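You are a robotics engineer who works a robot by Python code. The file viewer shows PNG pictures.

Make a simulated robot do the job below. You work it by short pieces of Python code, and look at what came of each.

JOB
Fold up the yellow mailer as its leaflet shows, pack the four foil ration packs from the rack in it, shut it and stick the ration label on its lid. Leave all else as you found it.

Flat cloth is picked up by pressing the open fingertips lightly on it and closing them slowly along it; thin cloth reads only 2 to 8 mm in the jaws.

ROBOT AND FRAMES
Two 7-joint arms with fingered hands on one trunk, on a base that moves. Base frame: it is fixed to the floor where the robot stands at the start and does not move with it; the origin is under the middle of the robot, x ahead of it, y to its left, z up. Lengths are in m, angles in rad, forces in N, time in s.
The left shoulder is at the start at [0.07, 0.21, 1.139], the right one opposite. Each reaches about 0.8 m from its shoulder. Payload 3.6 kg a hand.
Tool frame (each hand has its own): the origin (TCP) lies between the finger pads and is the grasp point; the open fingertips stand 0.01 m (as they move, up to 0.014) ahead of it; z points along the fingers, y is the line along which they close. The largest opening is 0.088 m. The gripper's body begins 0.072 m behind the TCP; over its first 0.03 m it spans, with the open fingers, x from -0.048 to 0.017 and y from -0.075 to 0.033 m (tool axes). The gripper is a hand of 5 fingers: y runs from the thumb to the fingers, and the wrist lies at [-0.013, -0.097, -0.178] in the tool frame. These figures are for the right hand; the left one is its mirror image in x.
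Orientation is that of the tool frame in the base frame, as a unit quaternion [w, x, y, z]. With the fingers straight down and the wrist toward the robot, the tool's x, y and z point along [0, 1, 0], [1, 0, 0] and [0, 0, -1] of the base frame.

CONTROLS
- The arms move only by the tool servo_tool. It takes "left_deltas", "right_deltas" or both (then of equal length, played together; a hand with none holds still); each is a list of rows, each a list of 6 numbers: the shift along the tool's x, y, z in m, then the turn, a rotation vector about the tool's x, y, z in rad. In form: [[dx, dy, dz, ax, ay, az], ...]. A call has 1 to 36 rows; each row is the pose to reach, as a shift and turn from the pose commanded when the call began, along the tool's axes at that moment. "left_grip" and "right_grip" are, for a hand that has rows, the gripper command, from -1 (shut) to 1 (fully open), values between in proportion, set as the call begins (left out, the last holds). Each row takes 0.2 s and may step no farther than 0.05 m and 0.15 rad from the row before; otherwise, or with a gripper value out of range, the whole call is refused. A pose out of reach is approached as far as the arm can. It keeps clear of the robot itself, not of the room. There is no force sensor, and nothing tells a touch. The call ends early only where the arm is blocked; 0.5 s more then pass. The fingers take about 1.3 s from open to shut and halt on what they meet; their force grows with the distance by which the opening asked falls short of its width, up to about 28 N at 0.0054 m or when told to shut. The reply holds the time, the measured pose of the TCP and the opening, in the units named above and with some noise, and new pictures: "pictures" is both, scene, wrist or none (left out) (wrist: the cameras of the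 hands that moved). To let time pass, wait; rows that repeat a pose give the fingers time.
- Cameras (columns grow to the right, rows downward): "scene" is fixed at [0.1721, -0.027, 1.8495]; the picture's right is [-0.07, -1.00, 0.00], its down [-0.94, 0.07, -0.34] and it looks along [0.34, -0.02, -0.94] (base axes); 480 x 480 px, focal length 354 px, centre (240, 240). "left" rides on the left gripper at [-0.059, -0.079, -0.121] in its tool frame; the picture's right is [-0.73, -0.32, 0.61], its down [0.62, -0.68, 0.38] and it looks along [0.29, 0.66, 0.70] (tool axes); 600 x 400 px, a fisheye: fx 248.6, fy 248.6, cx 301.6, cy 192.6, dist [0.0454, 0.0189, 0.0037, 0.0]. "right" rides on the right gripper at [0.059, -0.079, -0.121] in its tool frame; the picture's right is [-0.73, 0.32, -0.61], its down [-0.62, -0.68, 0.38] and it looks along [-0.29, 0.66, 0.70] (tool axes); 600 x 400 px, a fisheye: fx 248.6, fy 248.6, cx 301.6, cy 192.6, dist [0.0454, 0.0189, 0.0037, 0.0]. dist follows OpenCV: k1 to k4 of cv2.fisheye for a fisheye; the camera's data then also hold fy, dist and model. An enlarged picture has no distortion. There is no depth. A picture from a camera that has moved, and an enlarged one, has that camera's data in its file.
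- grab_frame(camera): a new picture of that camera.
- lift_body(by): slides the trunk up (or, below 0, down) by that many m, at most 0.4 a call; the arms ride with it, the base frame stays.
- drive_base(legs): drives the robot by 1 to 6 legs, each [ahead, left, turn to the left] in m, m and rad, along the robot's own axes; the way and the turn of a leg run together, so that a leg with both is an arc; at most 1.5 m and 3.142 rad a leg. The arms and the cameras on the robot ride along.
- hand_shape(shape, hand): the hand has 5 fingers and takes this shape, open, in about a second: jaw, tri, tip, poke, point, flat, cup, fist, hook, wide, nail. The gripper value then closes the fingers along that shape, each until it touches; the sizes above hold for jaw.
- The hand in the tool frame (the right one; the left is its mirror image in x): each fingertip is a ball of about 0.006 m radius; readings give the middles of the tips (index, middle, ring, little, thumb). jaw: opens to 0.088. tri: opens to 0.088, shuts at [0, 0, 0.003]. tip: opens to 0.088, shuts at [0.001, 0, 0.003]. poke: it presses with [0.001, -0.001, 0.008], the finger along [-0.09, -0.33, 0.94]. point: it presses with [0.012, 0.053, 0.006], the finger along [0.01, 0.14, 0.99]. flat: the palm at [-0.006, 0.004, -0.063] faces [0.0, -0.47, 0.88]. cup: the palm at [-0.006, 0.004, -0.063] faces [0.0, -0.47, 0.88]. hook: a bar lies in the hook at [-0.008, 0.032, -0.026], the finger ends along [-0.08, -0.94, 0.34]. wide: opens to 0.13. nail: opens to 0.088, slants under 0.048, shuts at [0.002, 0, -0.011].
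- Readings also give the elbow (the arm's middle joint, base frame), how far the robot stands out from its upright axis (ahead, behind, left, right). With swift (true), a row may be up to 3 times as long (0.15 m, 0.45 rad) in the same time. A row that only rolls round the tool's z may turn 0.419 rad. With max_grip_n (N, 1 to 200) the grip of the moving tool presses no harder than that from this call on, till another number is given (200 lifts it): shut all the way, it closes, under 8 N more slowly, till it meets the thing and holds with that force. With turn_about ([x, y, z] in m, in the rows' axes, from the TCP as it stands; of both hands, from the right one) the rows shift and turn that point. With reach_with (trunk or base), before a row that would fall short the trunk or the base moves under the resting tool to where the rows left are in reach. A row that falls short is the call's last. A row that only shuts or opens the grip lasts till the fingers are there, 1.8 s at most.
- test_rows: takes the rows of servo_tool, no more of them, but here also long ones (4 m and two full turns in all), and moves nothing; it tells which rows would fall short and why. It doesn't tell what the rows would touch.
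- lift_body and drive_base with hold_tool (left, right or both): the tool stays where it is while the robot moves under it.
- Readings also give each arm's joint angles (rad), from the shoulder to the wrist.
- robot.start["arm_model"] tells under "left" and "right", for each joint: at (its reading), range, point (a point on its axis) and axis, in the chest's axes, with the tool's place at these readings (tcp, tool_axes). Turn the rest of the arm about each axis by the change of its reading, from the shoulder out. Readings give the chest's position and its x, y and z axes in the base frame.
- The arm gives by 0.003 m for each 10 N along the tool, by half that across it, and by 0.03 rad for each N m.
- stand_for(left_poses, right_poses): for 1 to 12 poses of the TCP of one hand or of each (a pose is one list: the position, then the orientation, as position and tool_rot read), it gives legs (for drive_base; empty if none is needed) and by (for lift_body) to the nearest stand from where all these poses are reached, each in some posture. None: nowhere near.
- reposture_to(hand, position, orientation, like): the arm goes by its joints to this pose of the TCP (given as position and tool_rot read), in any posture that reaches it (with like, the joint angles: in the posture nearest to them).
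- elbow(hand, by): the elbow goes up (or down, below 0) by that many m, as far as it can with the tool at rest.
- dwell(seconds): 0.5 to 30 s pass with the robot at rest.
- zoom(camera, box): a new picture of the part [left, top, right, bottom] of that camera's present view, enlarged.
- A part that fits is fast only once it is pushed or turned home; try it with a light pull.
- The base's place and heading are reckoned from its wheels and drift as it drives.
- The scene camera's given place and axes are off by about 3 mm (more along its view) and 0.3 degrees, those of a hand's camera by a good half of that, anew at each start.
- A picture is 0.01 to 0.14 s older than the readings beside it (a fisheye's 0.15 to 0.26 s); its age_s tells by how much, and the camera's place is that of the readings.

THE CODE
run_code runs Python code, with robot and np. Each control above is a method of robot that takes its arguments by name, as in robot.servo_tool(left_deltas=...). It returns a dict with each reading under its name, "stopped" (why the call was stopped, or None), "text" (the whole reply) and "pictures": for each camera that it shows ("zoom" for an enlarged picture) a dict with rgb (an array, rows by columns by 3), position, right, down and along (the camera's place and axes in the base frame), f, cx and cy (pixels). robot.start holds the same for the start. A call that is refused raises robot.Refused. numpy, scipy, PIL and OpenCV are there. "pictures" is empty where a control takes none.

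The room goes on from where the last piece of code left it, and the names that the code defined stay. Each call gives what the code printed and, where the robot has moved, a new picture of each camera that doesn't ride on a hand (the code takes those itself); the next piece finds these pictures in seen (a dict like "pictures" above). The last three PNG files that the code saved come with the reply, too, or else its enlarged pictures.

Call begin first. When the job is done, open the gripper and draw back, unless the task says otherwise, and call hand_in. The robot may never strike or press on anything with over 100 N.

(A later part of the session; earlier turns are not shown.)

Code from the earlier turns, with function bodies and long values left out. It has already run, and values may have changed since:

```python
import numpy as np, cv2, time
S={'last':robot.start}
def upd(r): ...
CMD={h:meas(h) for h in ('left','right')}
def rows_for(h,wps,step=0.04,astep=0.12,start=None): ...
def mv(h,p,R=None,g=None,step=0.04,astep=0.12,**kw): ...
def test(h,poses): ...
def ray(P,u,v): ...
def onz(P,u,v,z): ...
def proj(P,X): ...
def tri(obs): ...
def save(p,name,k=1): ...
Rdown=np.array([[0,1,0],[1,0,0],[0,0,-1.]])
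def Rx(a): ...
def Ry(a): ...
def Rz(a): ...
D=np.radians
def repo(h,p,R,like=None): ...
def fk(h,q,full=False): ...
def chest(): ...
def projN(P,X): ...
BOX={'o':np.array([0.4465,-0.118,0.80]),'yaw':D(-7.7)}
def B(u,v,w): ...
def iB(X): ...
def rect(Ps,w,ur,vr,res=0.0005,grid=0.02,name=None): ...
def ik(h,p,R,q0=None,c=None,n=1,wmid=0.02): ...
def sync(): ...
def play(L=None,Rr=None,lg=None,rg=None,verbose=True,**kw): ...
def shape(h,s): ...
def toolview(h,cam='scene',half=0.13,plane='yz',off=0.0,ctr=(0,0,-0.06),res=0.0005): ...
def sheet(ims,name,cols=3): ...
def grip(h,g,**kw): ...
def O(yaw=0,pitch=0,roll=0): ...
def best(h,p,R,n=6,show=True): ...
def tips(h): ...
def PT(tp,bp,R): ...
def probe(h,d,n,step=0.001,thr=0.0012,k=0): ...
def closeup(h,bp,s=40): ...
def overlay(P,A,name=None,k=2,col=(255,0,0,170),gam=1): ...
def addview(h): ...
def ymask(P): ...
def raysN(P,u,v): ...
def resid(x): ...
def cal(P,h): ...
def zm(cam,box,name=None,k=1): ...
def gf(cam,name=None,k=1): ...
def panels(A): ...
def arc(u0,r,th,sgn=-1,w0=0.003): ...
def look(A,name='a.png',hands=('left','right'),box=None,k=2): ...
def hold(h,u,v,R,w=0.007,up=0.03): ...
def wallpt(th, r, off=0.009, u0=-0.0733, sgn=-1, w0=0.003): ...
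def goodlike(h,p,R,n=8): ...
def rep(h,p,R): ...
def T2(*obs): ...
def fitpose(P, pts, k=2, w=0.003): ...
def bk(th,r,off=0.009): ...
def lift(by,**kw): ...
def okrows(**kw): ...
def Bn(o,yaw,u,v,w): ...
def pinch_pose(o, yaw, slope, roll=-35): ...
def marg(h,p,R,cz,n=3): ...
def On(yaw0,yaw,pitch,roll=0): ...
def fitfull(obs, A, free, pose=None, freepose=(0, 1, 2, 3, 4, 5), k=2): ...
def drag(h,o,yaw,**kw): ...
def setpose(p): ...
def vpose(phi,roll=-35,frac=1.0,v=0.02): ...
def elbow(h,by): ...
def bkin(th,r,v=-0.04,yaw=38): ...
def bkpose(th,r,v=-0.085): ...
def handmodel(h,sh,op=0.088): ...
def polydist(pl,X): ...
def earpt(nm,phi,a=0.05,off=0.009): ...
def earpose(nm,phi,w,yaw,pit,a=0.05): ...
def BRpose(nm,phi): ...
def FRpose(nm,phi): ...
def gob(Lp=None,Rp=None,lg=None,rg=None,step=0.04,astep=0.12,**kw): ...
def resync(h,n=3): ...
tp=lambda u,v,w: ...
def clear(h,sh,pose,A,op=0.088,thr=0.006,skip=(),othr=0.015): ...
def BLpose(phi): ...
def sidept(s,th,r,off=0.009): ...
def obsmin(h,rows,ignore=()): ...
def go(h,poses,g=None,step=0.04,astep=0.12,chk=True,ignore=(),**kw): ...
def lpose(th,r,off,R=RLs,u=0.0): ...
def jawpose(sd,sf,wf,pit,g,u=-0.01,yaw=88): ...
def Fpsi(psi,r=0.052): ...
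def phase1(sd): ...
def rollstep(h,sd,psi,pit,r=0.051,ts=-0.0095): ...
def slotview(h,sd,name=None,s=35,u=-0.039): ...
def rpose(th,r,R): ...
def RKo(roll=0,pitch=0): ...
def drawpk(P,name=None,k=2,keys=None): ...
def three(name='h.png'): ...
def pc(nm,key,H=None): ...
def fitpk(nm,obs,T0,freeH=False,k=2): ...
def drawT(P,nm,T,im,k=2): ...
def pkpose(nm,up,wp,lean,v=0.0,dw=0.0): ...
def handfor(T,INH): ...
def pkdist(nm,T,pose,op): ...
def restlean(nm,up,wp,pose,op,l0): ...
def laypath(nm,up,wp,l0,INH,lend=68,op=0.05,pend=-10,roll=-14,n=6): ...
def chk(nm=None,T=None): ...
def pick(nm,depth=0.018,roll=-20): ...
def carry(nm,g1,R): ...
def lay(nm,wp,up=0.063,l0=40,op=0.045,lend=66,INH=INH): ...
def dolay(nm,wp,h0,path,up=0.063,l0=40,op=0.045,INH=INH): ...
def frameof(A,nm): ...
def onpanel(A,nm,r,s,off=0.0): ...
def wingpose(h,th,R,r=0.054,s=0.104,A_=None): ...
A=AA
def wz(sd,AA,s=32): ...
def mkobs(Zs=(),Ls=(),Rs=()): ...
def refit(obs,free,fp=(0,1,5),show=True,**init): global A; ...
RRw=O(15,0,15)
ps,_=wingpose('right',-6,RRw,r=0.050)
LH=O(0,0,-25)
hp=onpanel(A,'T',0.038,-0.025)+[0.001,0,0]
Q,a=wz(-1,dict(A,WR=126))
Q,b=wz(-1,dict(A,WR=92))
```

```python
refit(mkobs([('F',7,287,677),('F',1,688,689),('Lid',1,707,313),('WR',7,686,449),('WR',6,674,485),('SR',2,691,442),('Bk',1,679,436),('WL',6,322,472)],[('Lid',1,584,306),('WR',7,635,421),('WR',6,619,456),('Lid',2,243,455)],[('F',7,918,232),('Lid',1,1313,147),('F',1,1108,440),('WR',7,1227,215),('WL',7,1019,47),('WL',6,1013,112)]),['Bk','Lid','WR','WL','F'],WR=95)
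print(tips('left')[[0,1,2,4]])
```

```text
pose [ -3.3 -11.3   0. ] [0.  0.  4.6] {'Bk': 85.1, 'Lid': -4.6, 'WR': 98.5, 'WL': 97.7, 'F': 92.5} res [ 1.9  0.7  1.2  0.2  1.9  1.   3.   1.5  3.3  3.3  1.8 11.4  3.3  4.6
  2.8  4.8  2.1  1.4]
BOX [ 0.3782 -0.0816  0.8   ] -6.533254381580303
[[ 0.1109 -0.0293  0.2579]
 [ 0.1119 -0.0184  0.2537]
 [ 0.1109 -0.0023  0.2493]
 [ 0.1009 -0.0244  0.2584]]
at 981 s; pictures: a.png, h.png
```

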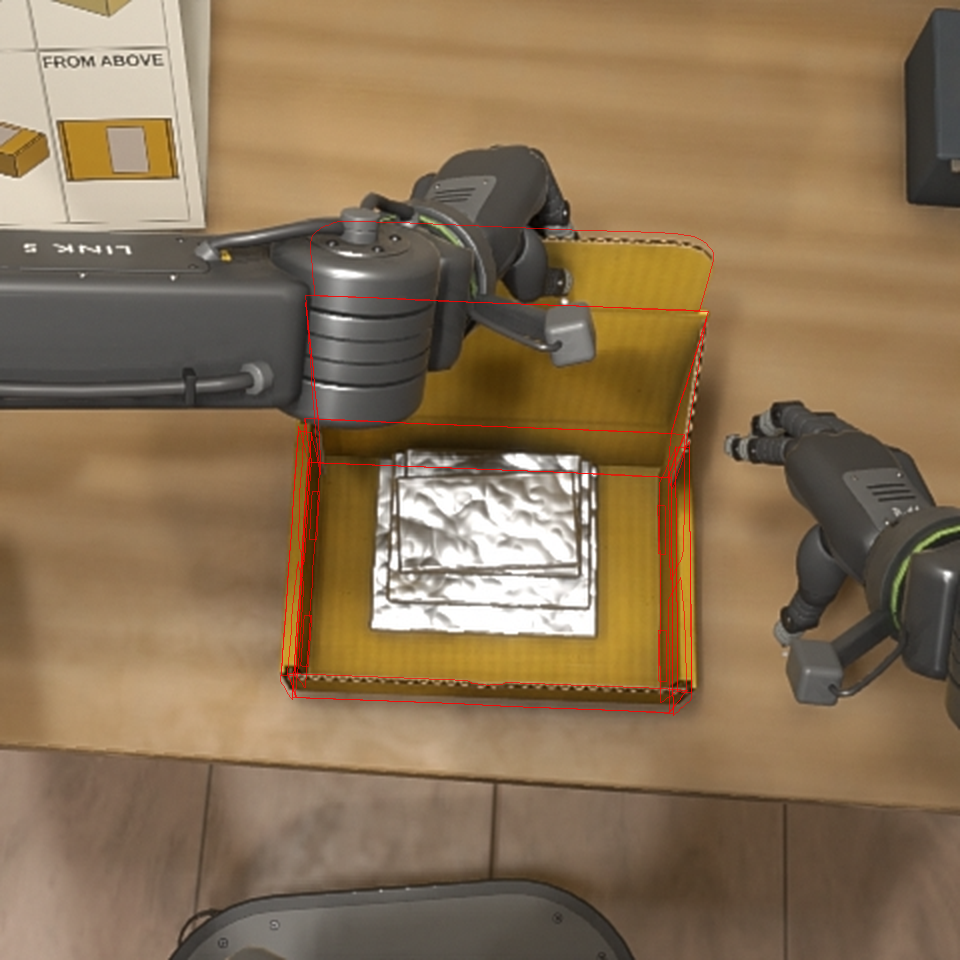

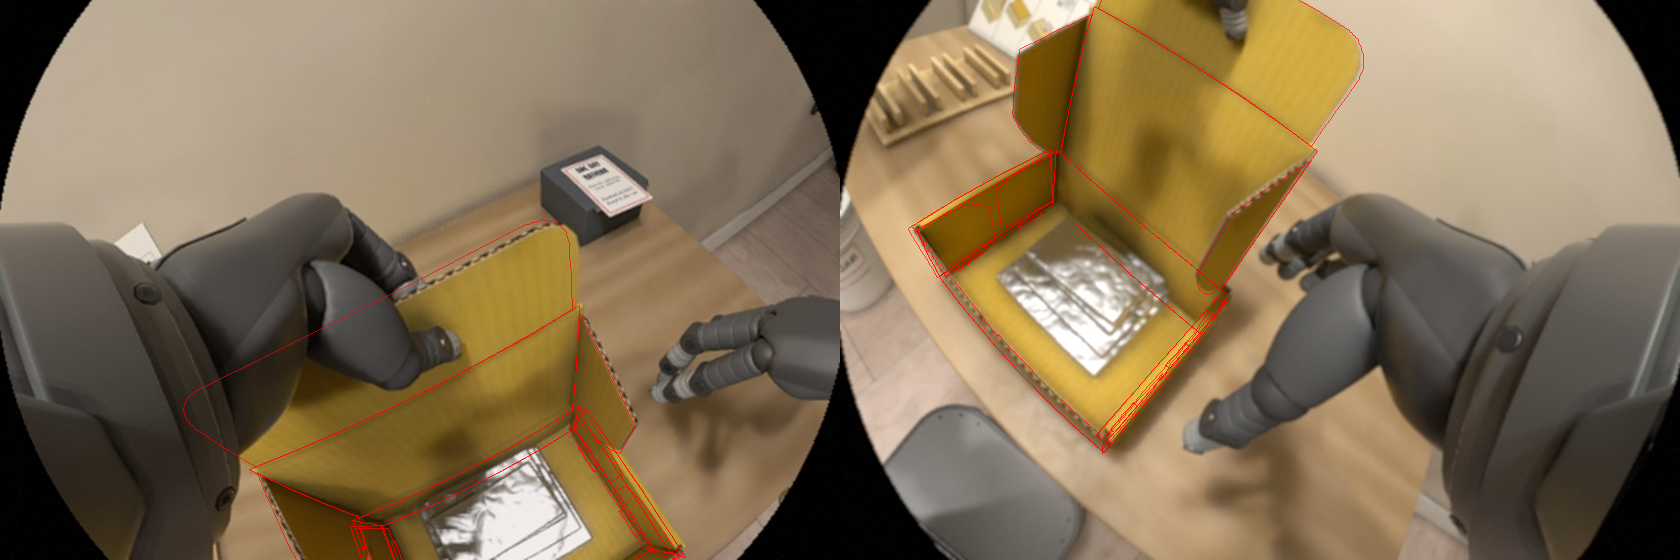

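```python
grip('left',-0.3)
p_,R_=CMD['left']; q=iB(p_)
LH=O(0,5,-22)
go('left',[(B(q[0]+0.001,0.0,q[2]+0.013),LH)],step=0.01)
p_,R_=CMD['right']; q=iB(p_)
go('right',[(B(-0.01,-0.19,0.19),O(45,0,10))])
look(A)
```

```text
left box mm [109.3 -23.5 259.8] err [-0.7  2.   1.3] aerr 0.003 open 0.0294 t 984.2
left box mm [109.    2.4 270.4] err [-2.   2.4 -1.1] aerr 0.006 open 0.0294 t 986.1
right box mm [ -10.1 -188.   191.9] err [-0.1  2.   1.9] aerr 0.003 open 0.0817 t 988.6
at 991 s; pictures: scene, a.png, h.png
```

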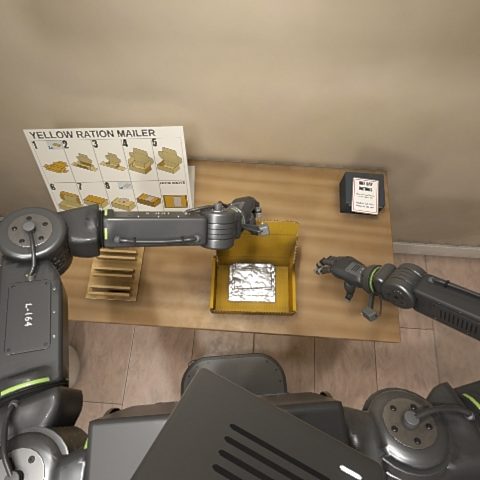

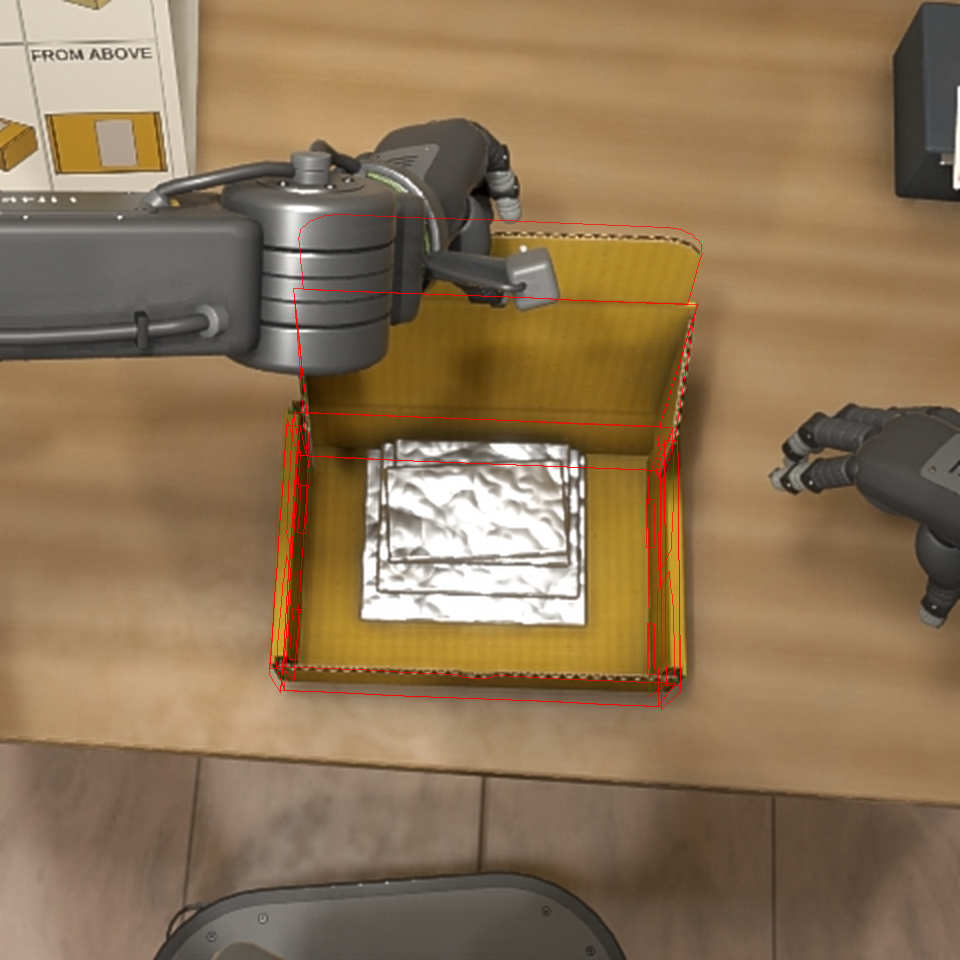

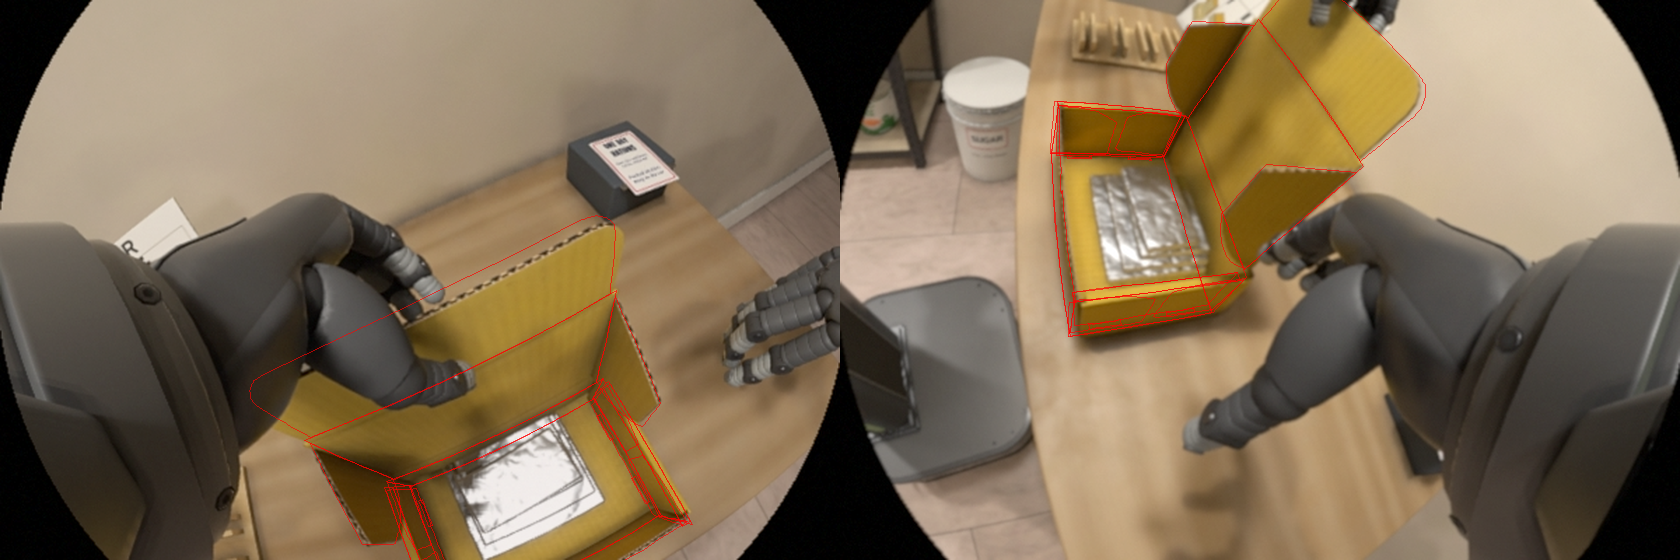

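```python
A['F']=87
refit(mkobs([('F',7,278,666),('F',1,679,680),('F',8,283,680),('F',0,669,693),('Bk',3,314,445),('Bk',0,652,456),('Lid',1,695,305),('WR',7,676,441),('Bk',1,665,420),('Bk',2,299,405),('SL',2,291,405)],[('Lid',1,618,293),('WR',7,661,402),('Lid',2,305,439),('WL',7,363,543),('F',1,686,515)],[('F',7,1060,106),('Lid',1,1361,166),('F',1,1076,303),('WR',7,1266,167),('WL',7,1193,24),('Lid',2,1258,20)]),['Bk','Lid','WR','WL'],T=3)
print(tips('left')[[0,1,2,4]])
def tuckpose(th,lead,r=0.052,roll=-22):
    AA=dict(A,T=th); ab=th+A['Lid']+A['Bk']-90
    return (B(*onpanel(AA,'T',r,0.0,0.001)),O(0,-(ab+lead),roll)),AA
TP=[(3,0),(8,8),(15,14),(25,15),(35,14),(45,11),(55,7),(65,2),(75,-3),(85,-8)]
for th,ld in TP:
    ps,AA=tuckpose(th,ld); print(th,np.round(iB(ps[0])*1000),clear('left','jaw',ps,AA,op=0.003,thr=0.008))
print(okrows(left=rows_for('left',[tuckpose(*t)[0] for t in TP],0.04,0.12)))
```

```text
pose [ 8.3 -1.   0. ] [0.  0.  0.1] {'Bk': 88.1, 'Lid': -5.6, 'WR': 98.6, 'WL': 97.4} res [0.4 0.8 2.8 4.7 5.7 2.8 2.2 0.3 4.8 1.8 1.1 3.  0.3 1.  0.8 3.2 1.  3.
 2.  0.4 1.1 1. ]
BOX [ 0.3864 -0.0836  0.8   ] -6.395375755606415
[[ 0.1213 -0.0025  0.2683]
 [ 0.1209  0.0114  0.2615]
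 [ 0.121   0.0245  0.2599]
 [ 0.077   0.0032  0.2701]]
3 [100.  -0. 273.] lit2/T:-1 thb2/T:-0 ring2/T:1 idx2/T:1 mid2/T:1 thb1/T:5 
8 [ 96.  -0. 273.] lit2/T:-1 thb2/T:-1 idx2/T:1 mid2/T:2 ring2/T:2 thb1/T:6 
15 [ 89.   0. 273.] thb2/T:-1 lit2/T:-1 idx2/T:1 mid2/T:2 ring2/T:3 thb1/T:7 lit1/T:8 
25 [ 80.  -0. 271.] thb2/T:-1 lit2/T:-1 idx2/T:1 mid2/T:2 ring2/T:3 thb1/T:7 lit1/T:7 
35 [ 72.  -0. 268.] thb2/T:-1 lit2/T:-1 idx2/T:1 mid2/T:2 ring2/T:3 thb1/T:7 lit1/T:8 
45 [ 64.   0. 263.] thb2/T:-1 lit2/T:-1 idx2/T:1 mid2/T:2 ring2/T:3 thb1/T:7 lit1/T:8 
55 [ 57.   0. 257.] lit2/T:-1 thb2/T:-0 idx2/T:1 mid2/T:2 ring2/T:2 thb1/T:6 
65 [ 52.  -0. 250.] lit2/T:-1 thb2/T:-0 idx2/T:1 mid2/T:1 ring2/T:1 thb1/T:5 
75 [ 47.   0. 242.] lit2/T:-1 thb2/T:0 ring2/T:0 mid2/T:1 idx2/T:1 thb1/T:4 
85 [ 44.   0. 233.] lit2/T:-1 ring2/T:-0 mid2/T:0 thb2/T:0 idx2/T:1 thb1/T:3 
True
at 994 s; pictures: scene, a.png, h.png
```

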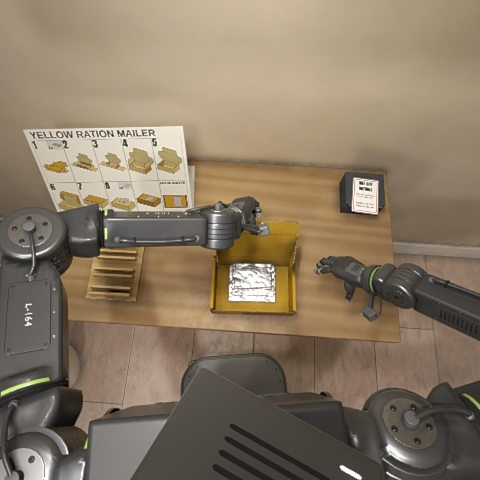

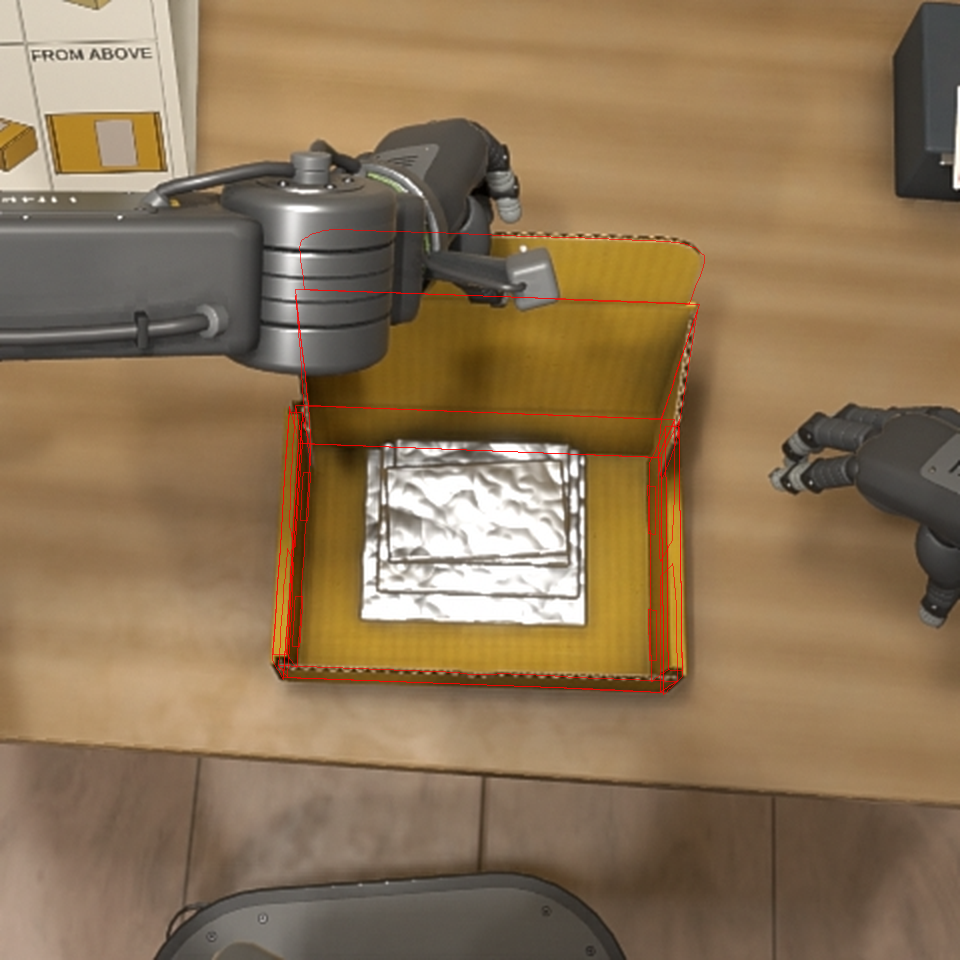

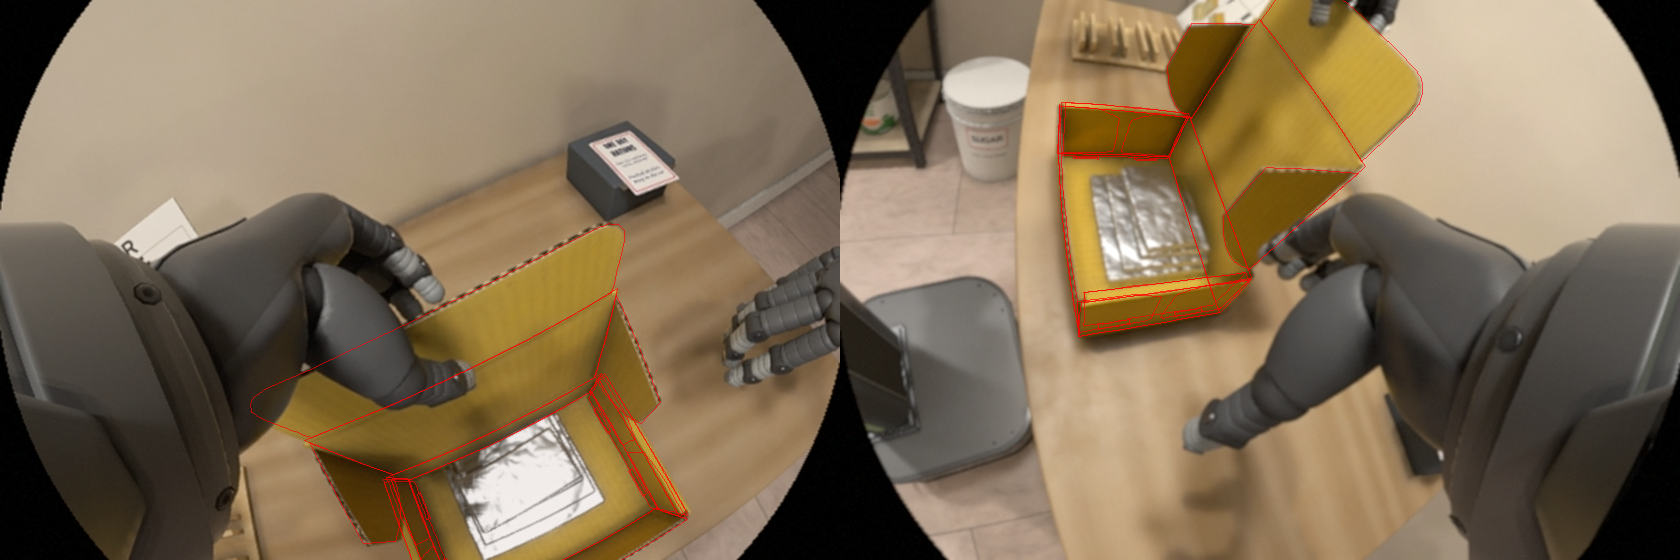

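```python
go('left',[tuckpose(3,0)[0]],step=0.01)
grip('left',-1,max_grip_n=24)
go('left',[tuckpose(*t)[0] for t in TP[1:6]],step=0.006,astep=0.06)
look(dict(A,T=45))
```

```text
left box mm [ 98.8   1.8 271.8] err [-1.3  1.8 -1. ] aerr 0.005 open 0.0294 t 996.7
left box mm [ 99.    1.7 271.7] err [-1.1  1.7 -1.1] aerr 0.002 open 0.0 t 998.8
left box mm [ 60.9  -1.2 265.5] err [-3.2 -1.2  2.6] aerr 0.006 open 0.0 t 1003.7
at 1006 s; pictures: scene, a.png, h.png
```

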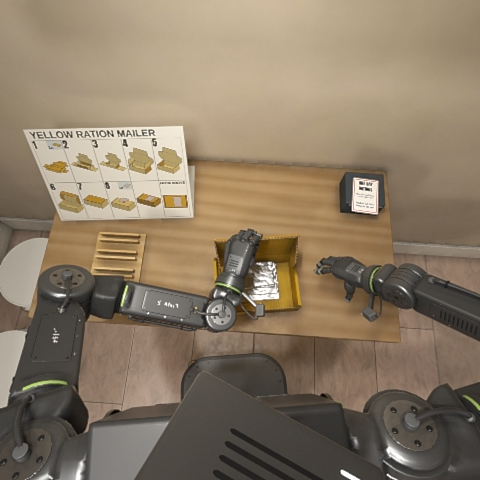

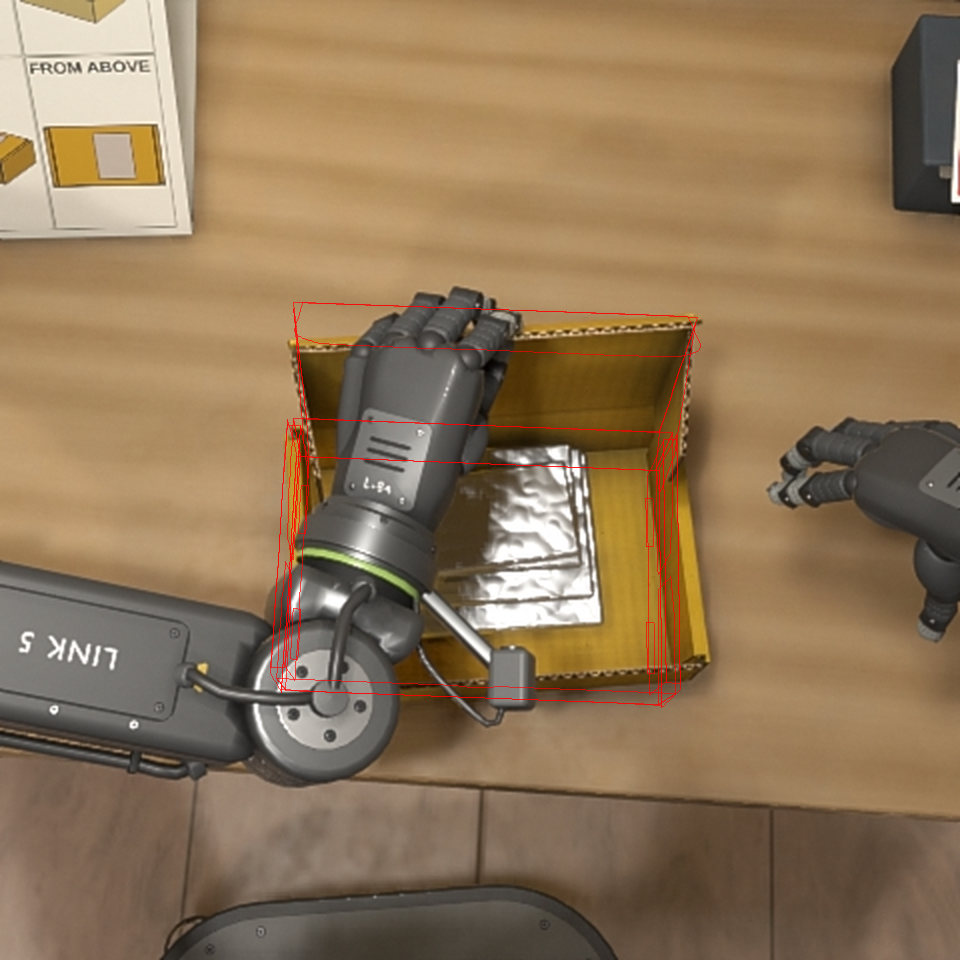

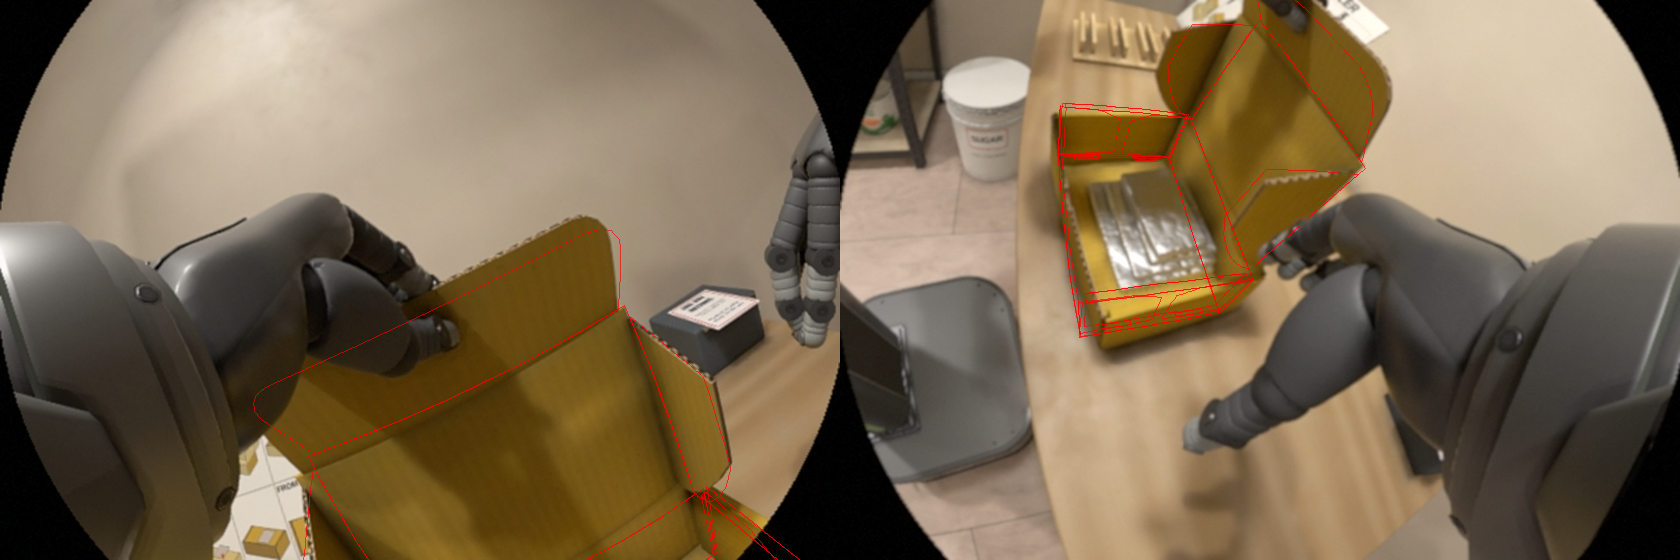

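```python
refit(mkobs([('F',1,701,662),('F',0,690,675),('Bk',0,647,449),('Lid',1,698,318),('Lid',2,292,343),('WR',7,683,449),('WR',6,670,480)],[('Lid',1,624,307),('WR',7,714,380),('WR',6,730,463),('Lid',2,305,474),('T',5,578,216)],[('F',7,1055,116),('Lid',1,1362,163),('F',1,1103,317),('WR',7,1267,184),('WL',7,1178,34),('Lid',2,1244,24),('F',0,1105,346)]),['Bk','Lid','T'],T=25,Lid=0,fp=(0,1,5))
print(tips('left')[[0,1,2,3,4]]); print(np.round(np.array(S['last']['left_fingertips'])*1000,1))
```

```text
pose [ 6.  -8.3  0. ] [0.  0.  5.7] {'Bk': 86.8, 'Lid': 2.9, 'T': 28.2} res [1.2 4.1 4.9 0.5 1.5 3.  0.3 1.9 1.1 0.2 5.8 0.9 1.  3.9 1.9 0.7 3.8 7.6
 2.1]
BOX [ 0.3914 -0.0924  0.8   ] -0.6840689241275507
[[ 0.0619 -0.0057  0.2701]
 [ 0.0625  0.0077  0.2649]
 [ 0.066   0.0214  0.2632]
 [ 0.0634  0.039   0.2642]
 [ 0.054  -0.0006  0.2623]]
[[ -5.2   8.3   4.7]
 [  8.3   4.    2.4]
 [ 22.3   4.1  -0.4]
 [ 36.8   2.  -10.5]
 [ -1.6  -3.1   2.1]]
at 1006 s; pictures: a.png, h.png
```

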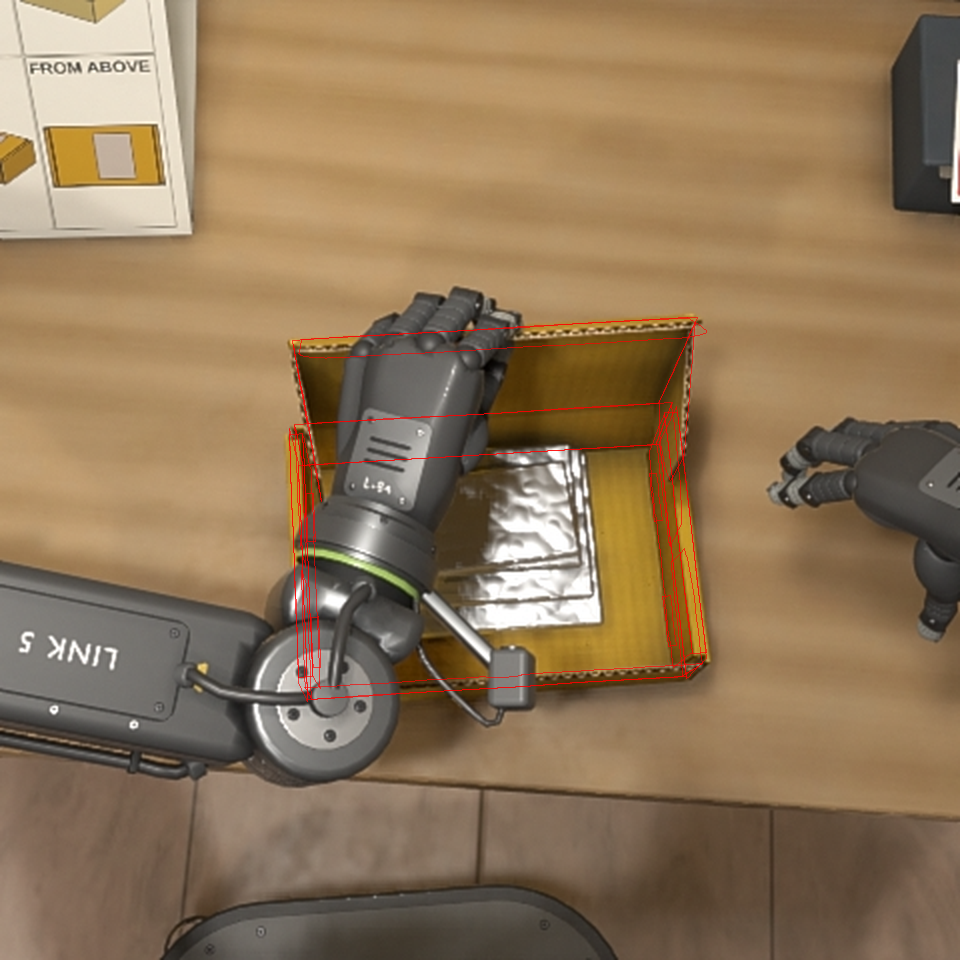

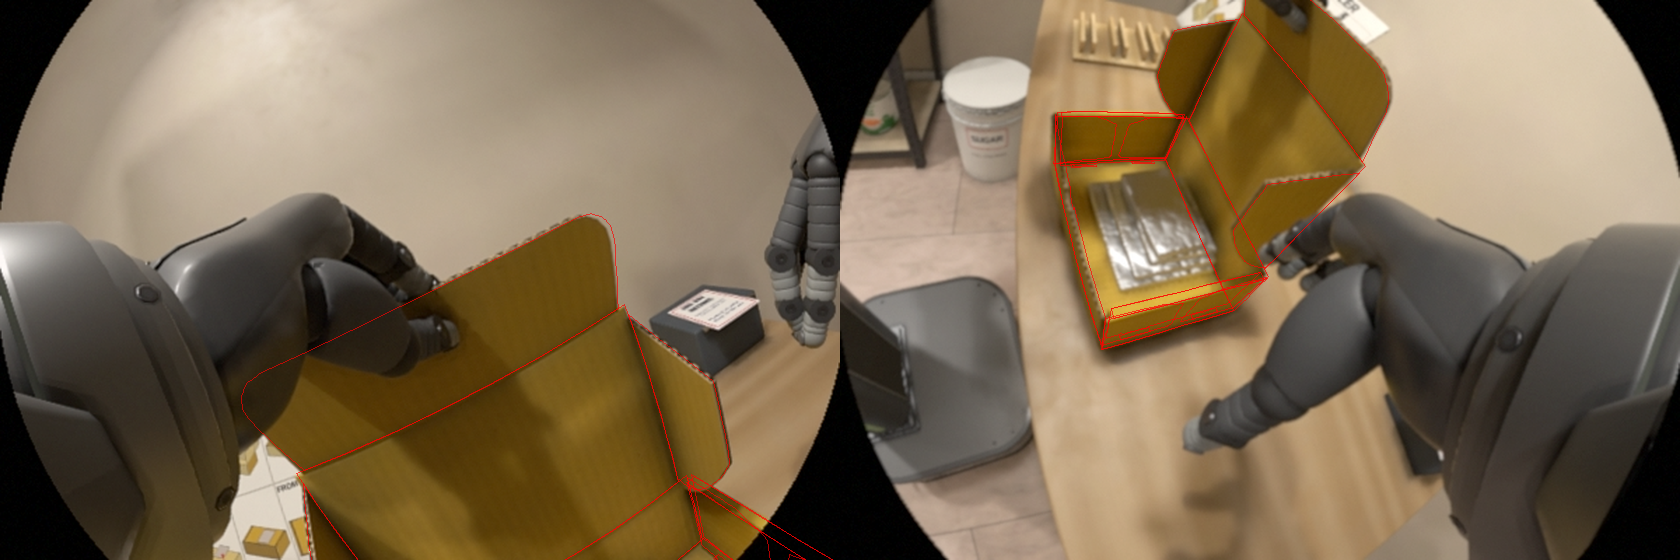

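```python
def tpose(th,lid,pit,dl,r=0.049,roll=-22,yaw=0):
    AA=dict(A,T=th,Lid=lid); R=Rz(BOX['yaw']+D(yaw))@Rdown@Rx(D(pit))@Rz(D(dl))@Ry(D(roll))
    return (B(*onpanel(AA,'T',r,0.0,0.0)),R),AA
TP=[(38,1.5,-49,1,-4.5),(48,0,-52,2,-3.5),(58,-1,-56,3,-2.5),(68,-2,-60,4,-1.5),(78,-2,-64,4,-0.5),(86,-2,-68,4,0)]
pss=[tpose(a,b,c,d,yaw=e)[0] for a,b,c,d,e in TP]
print([np.round(iB(p[0])*1000).tolist() for p in pss])
go('left',pss,step=0.005,astep=0.05,g=-1,max_grip_n=16)
A.update(T=86,Lid=-2); look(A)
```

```text
[[53.0, -0.0, 262.0], [51.0, 0.0, 257.0], [49.0, -0.0, 251.0], [47.0, 0.0, 244.0], [44.0, 0.0, 236.0], [42.0, 0.0, 229.0]]
left box mm [ 40.   -0.2 230.8] err [-2.4 -0.2  1.3] aerr 0.008 open 0.0 t 1011.7
at 1014 s; pictures: scene, a.png, h.png
```

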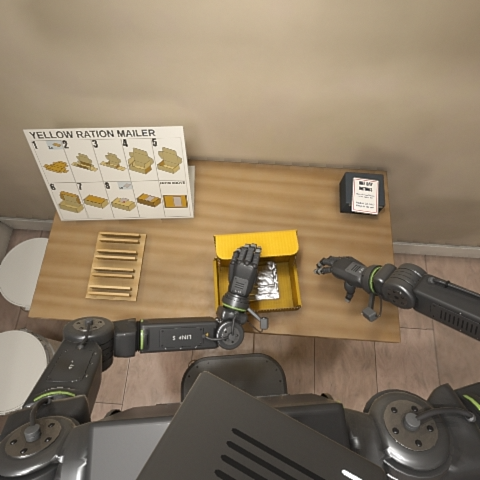

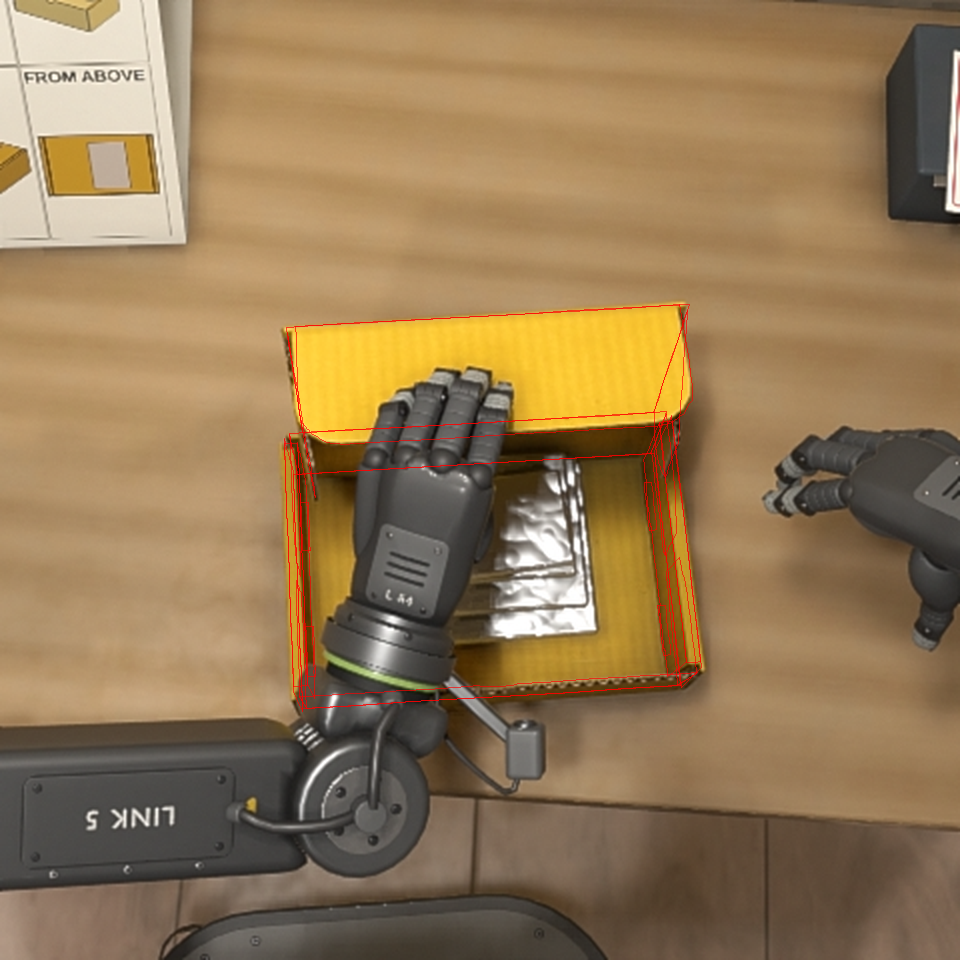

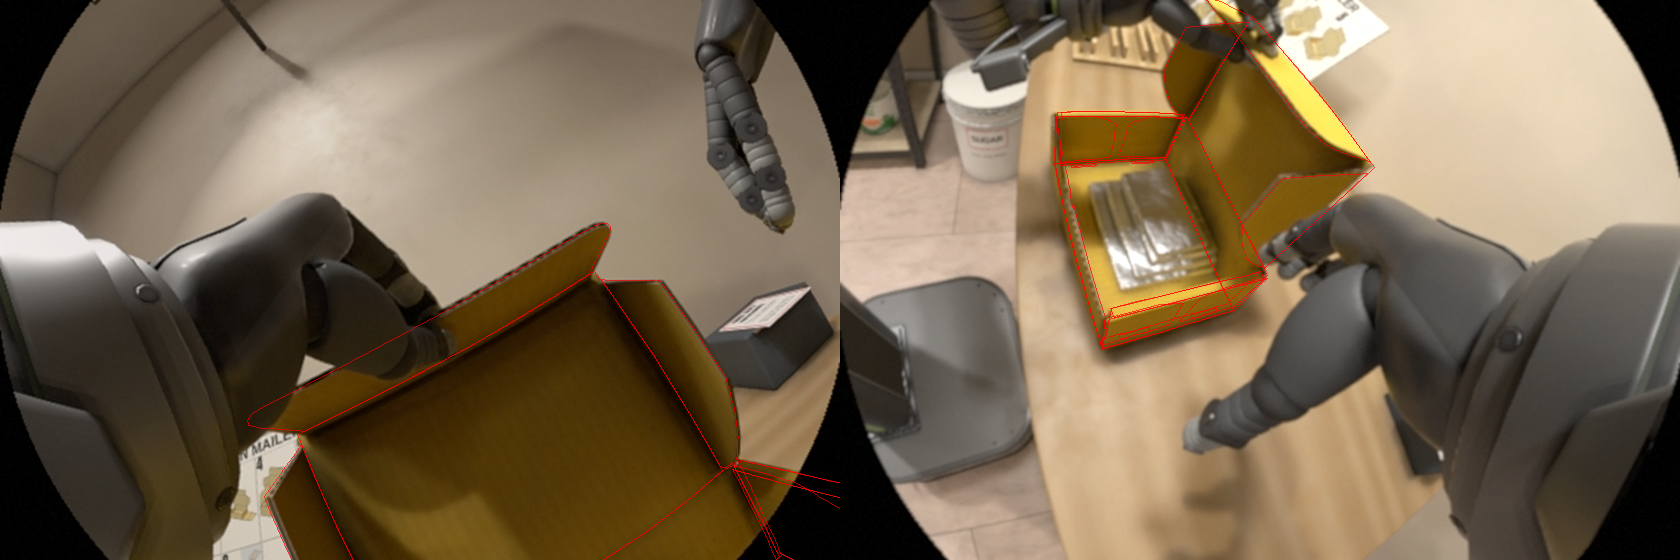

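```python
def mind(h,sh,pose,AA,nm,op,pref=None):
    N,X=handmodel(h,sh,op); p,R=pose; W=(X[:,:3]@R.T+p-BOX['o'])@Rz(BOX['yaw'])
    o,er,el,n=frameof(AA,nm); d=(W-o)@n-X[:,3]-0.0015
    m=np.array([x[:3] in ('idx','mid','rin','lit') and x[-1]=='2' for x in N]); i=np.argmin(np.where(m,d,9)); return d[i],N[i]
def toppose(th,op,pit,roll,dl,r=0.046,lid=-2,pen=0.001):
    AA=dict(A,T=th,Lid=lid); R=Rz(BOX['yaw'])@Rdown@Rx(D(pit))@Rz(D(dl))@Ry(D(roll))
    ps=PT([0.009,0.006+0.5*op,0.003],onpanel(AA,'T',r,0.009,0.0075),R)
    d,nm=mind('left','jaw',ps,AA,'T',op); n=Rz(BOX['yaw'])@frameof(AA,'T')[3]
    return (ps[0]-n*(d+pen),R),AA,nm
print(np.round(tips('left')*1000,1))
for a in [(86,0.0,-68,-22,4),(86,0.015,-68,-22,3),(86,0.03,-68,-20,2),(96,0.03,-68,-17,1),(106,0.03,-68,-15,0),(116,0.03,-68,-15,0)]:
    ps,AA,nm=toppose(*a); print(a,np.round(iB(ps[0])*1000),nm,clear('left','jaw',ps,AA,op=a[1],thr=0.008))
print(okrows(left=rows_for('left',[toppose(*a)[0] for a in [(86,0.03,-68,-20,2),(96,0.03,-68,-17,1),(106,0.03,-68,-15,0),(120,0.03,-68,-15,0)]],0.04,0.12)))
```

```text
[[ 42.5  -3.  235.2]
 [ 48.4   7.7 234.3]
 [ 50.6  21.8 233.6]
 [ 45.4  36.8 233.8]
 [ 40.2   1.2 225.3]]
(86, 0.0, -68, -22, 4) [ 38.   2. 232.] mid2 thb2/T:-2 mid2/T:-1 ring2/T:-1 idx2/T:-1 thb1/T:-0 lit2/T:-0 
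(86, 0.015, -68, -22, 3) [ 35.   2. 225.] ring2 ring2/T:-1 mid2/T:-1 lit2/T:-0 idx2/T:-0 
(86, 0.03, -68, -20, 2) [ 33.   2. 218.] ring2 ring2/T:-1 mid2/T:-1 lit2/T:-1 idx2/T:-0 lit1/T:8 ring1/T:8 mid1/T:8 
(96, 0.03, -68, -17, 1) [ 32.   2. 211.] ring2 ring2/T:-1 mid2/T:-0 lit2/T:1 idx2/T:1 
(106, 0.03, -68, -15, 0) [ 31.   1. 203.] ring2 ring2/T:-1 mid2/T:-0 idx2/T:2 lit2/T:2 
(116, 0.03, -68, -15, 0) [ 32.   1. 195.] ring2 ring2/T:-1 mid2/T:0 idx2/T:3 lit2/T:4 
True
at 1017 s; pictures: scene
```

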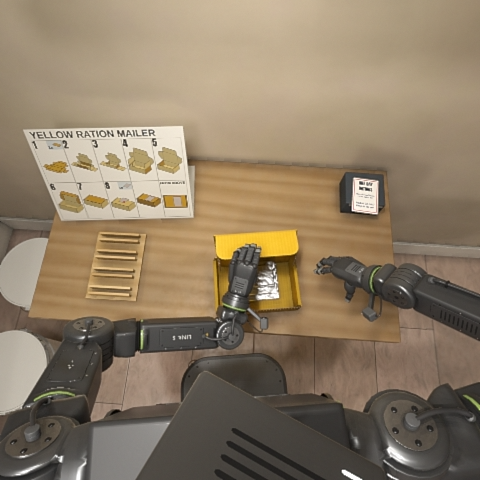

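```python
go('left',[toppose(86,0.015,-68,-22,3)[0]],g=0.015/0.044-1,max_grip_n=200)
go('left',[toppose(88,0.03,-68,-20,2)[0]],g=0.03/0.044-1)
go('left',[toppose(*a)[0] for a in [(96,0.03,-68,-17,1),(104,0.03,-68,-15,0),(112,0.03,-68,-15,0)]],step=0.004)
print(np.round(tips('left')*1000,1))
A.update(T=112); look(A)
```

```text
left box mm [ 34.    3.2 226. ] err [-1.5  0.7  1. ] aerr 0.003 open 0.0 t 1019.8
left box mm [ 31.4   3.6 216.1] err [-1.1  1.3 -0.8] aerr 0.008 open 0.0332 t 1021.4
left box mm [ 30.4   1.4 198.8] err [-1.3  0.3  0.7] aerr 0.003 open 0.0297 t 1024.1
[[ 39.4  -4.2 217.7]
 [ 43.9   9.9 218.2]
 [ 45.5  23.2 216.8]
 [ 38.5  38.1 220. ]
 [ 24.7   0.8 177. ]]
at 1027 s; pictures: scene, a.png, h.png
```

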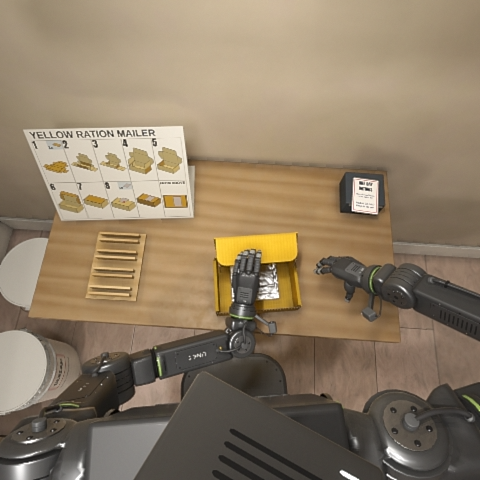

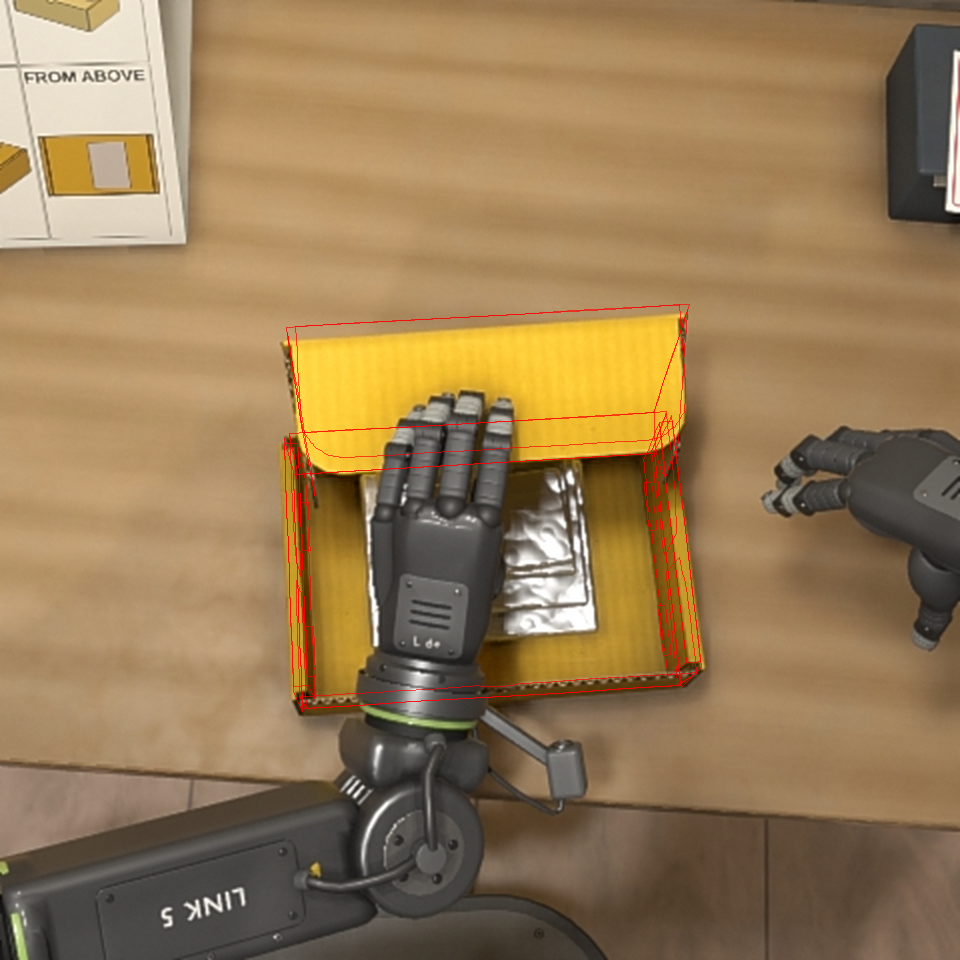

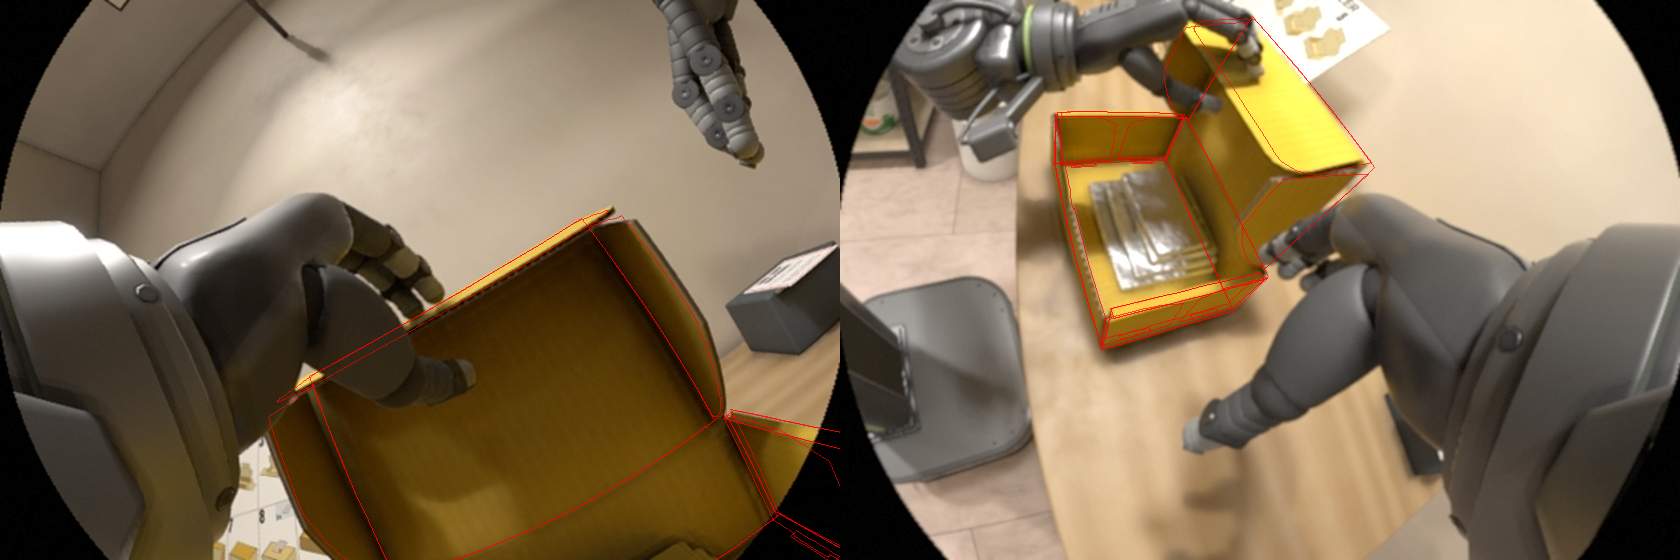

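```python
go('left',[toppose(*a)[0] for a in [(118,0.03,-66,-15,0),(125,0.03,-64,-15,0)]],step=0.003)
print(np.round(tips('left')*1000,1))
A.update(T=116,Lid=0.5); look(A)
P=S['right']; c=proj(P,B(0.05,-0.1,0.2)); Q=zm('right',[c[0]-50,c[1]-50,c[0]+50,c[1]+50]); overlay(Q,A,'s.png',k=1.5)
```

```text
left box mm [ 29.2   2.1 193.7] err [-3.8  1.   4.7] aerr 0.013 open 0.0312 t 1030.5
[[ 39.3  -3.3 211.7]
 [ 45.    9.6 213.7]
 [ 45.4  24.7 213.6]
 [ 38.4  38.9 214.3]
 [ 22.2   1.4 172.2]]
at 1034 s; pictures: scene, a.png, h.png, s.png
```

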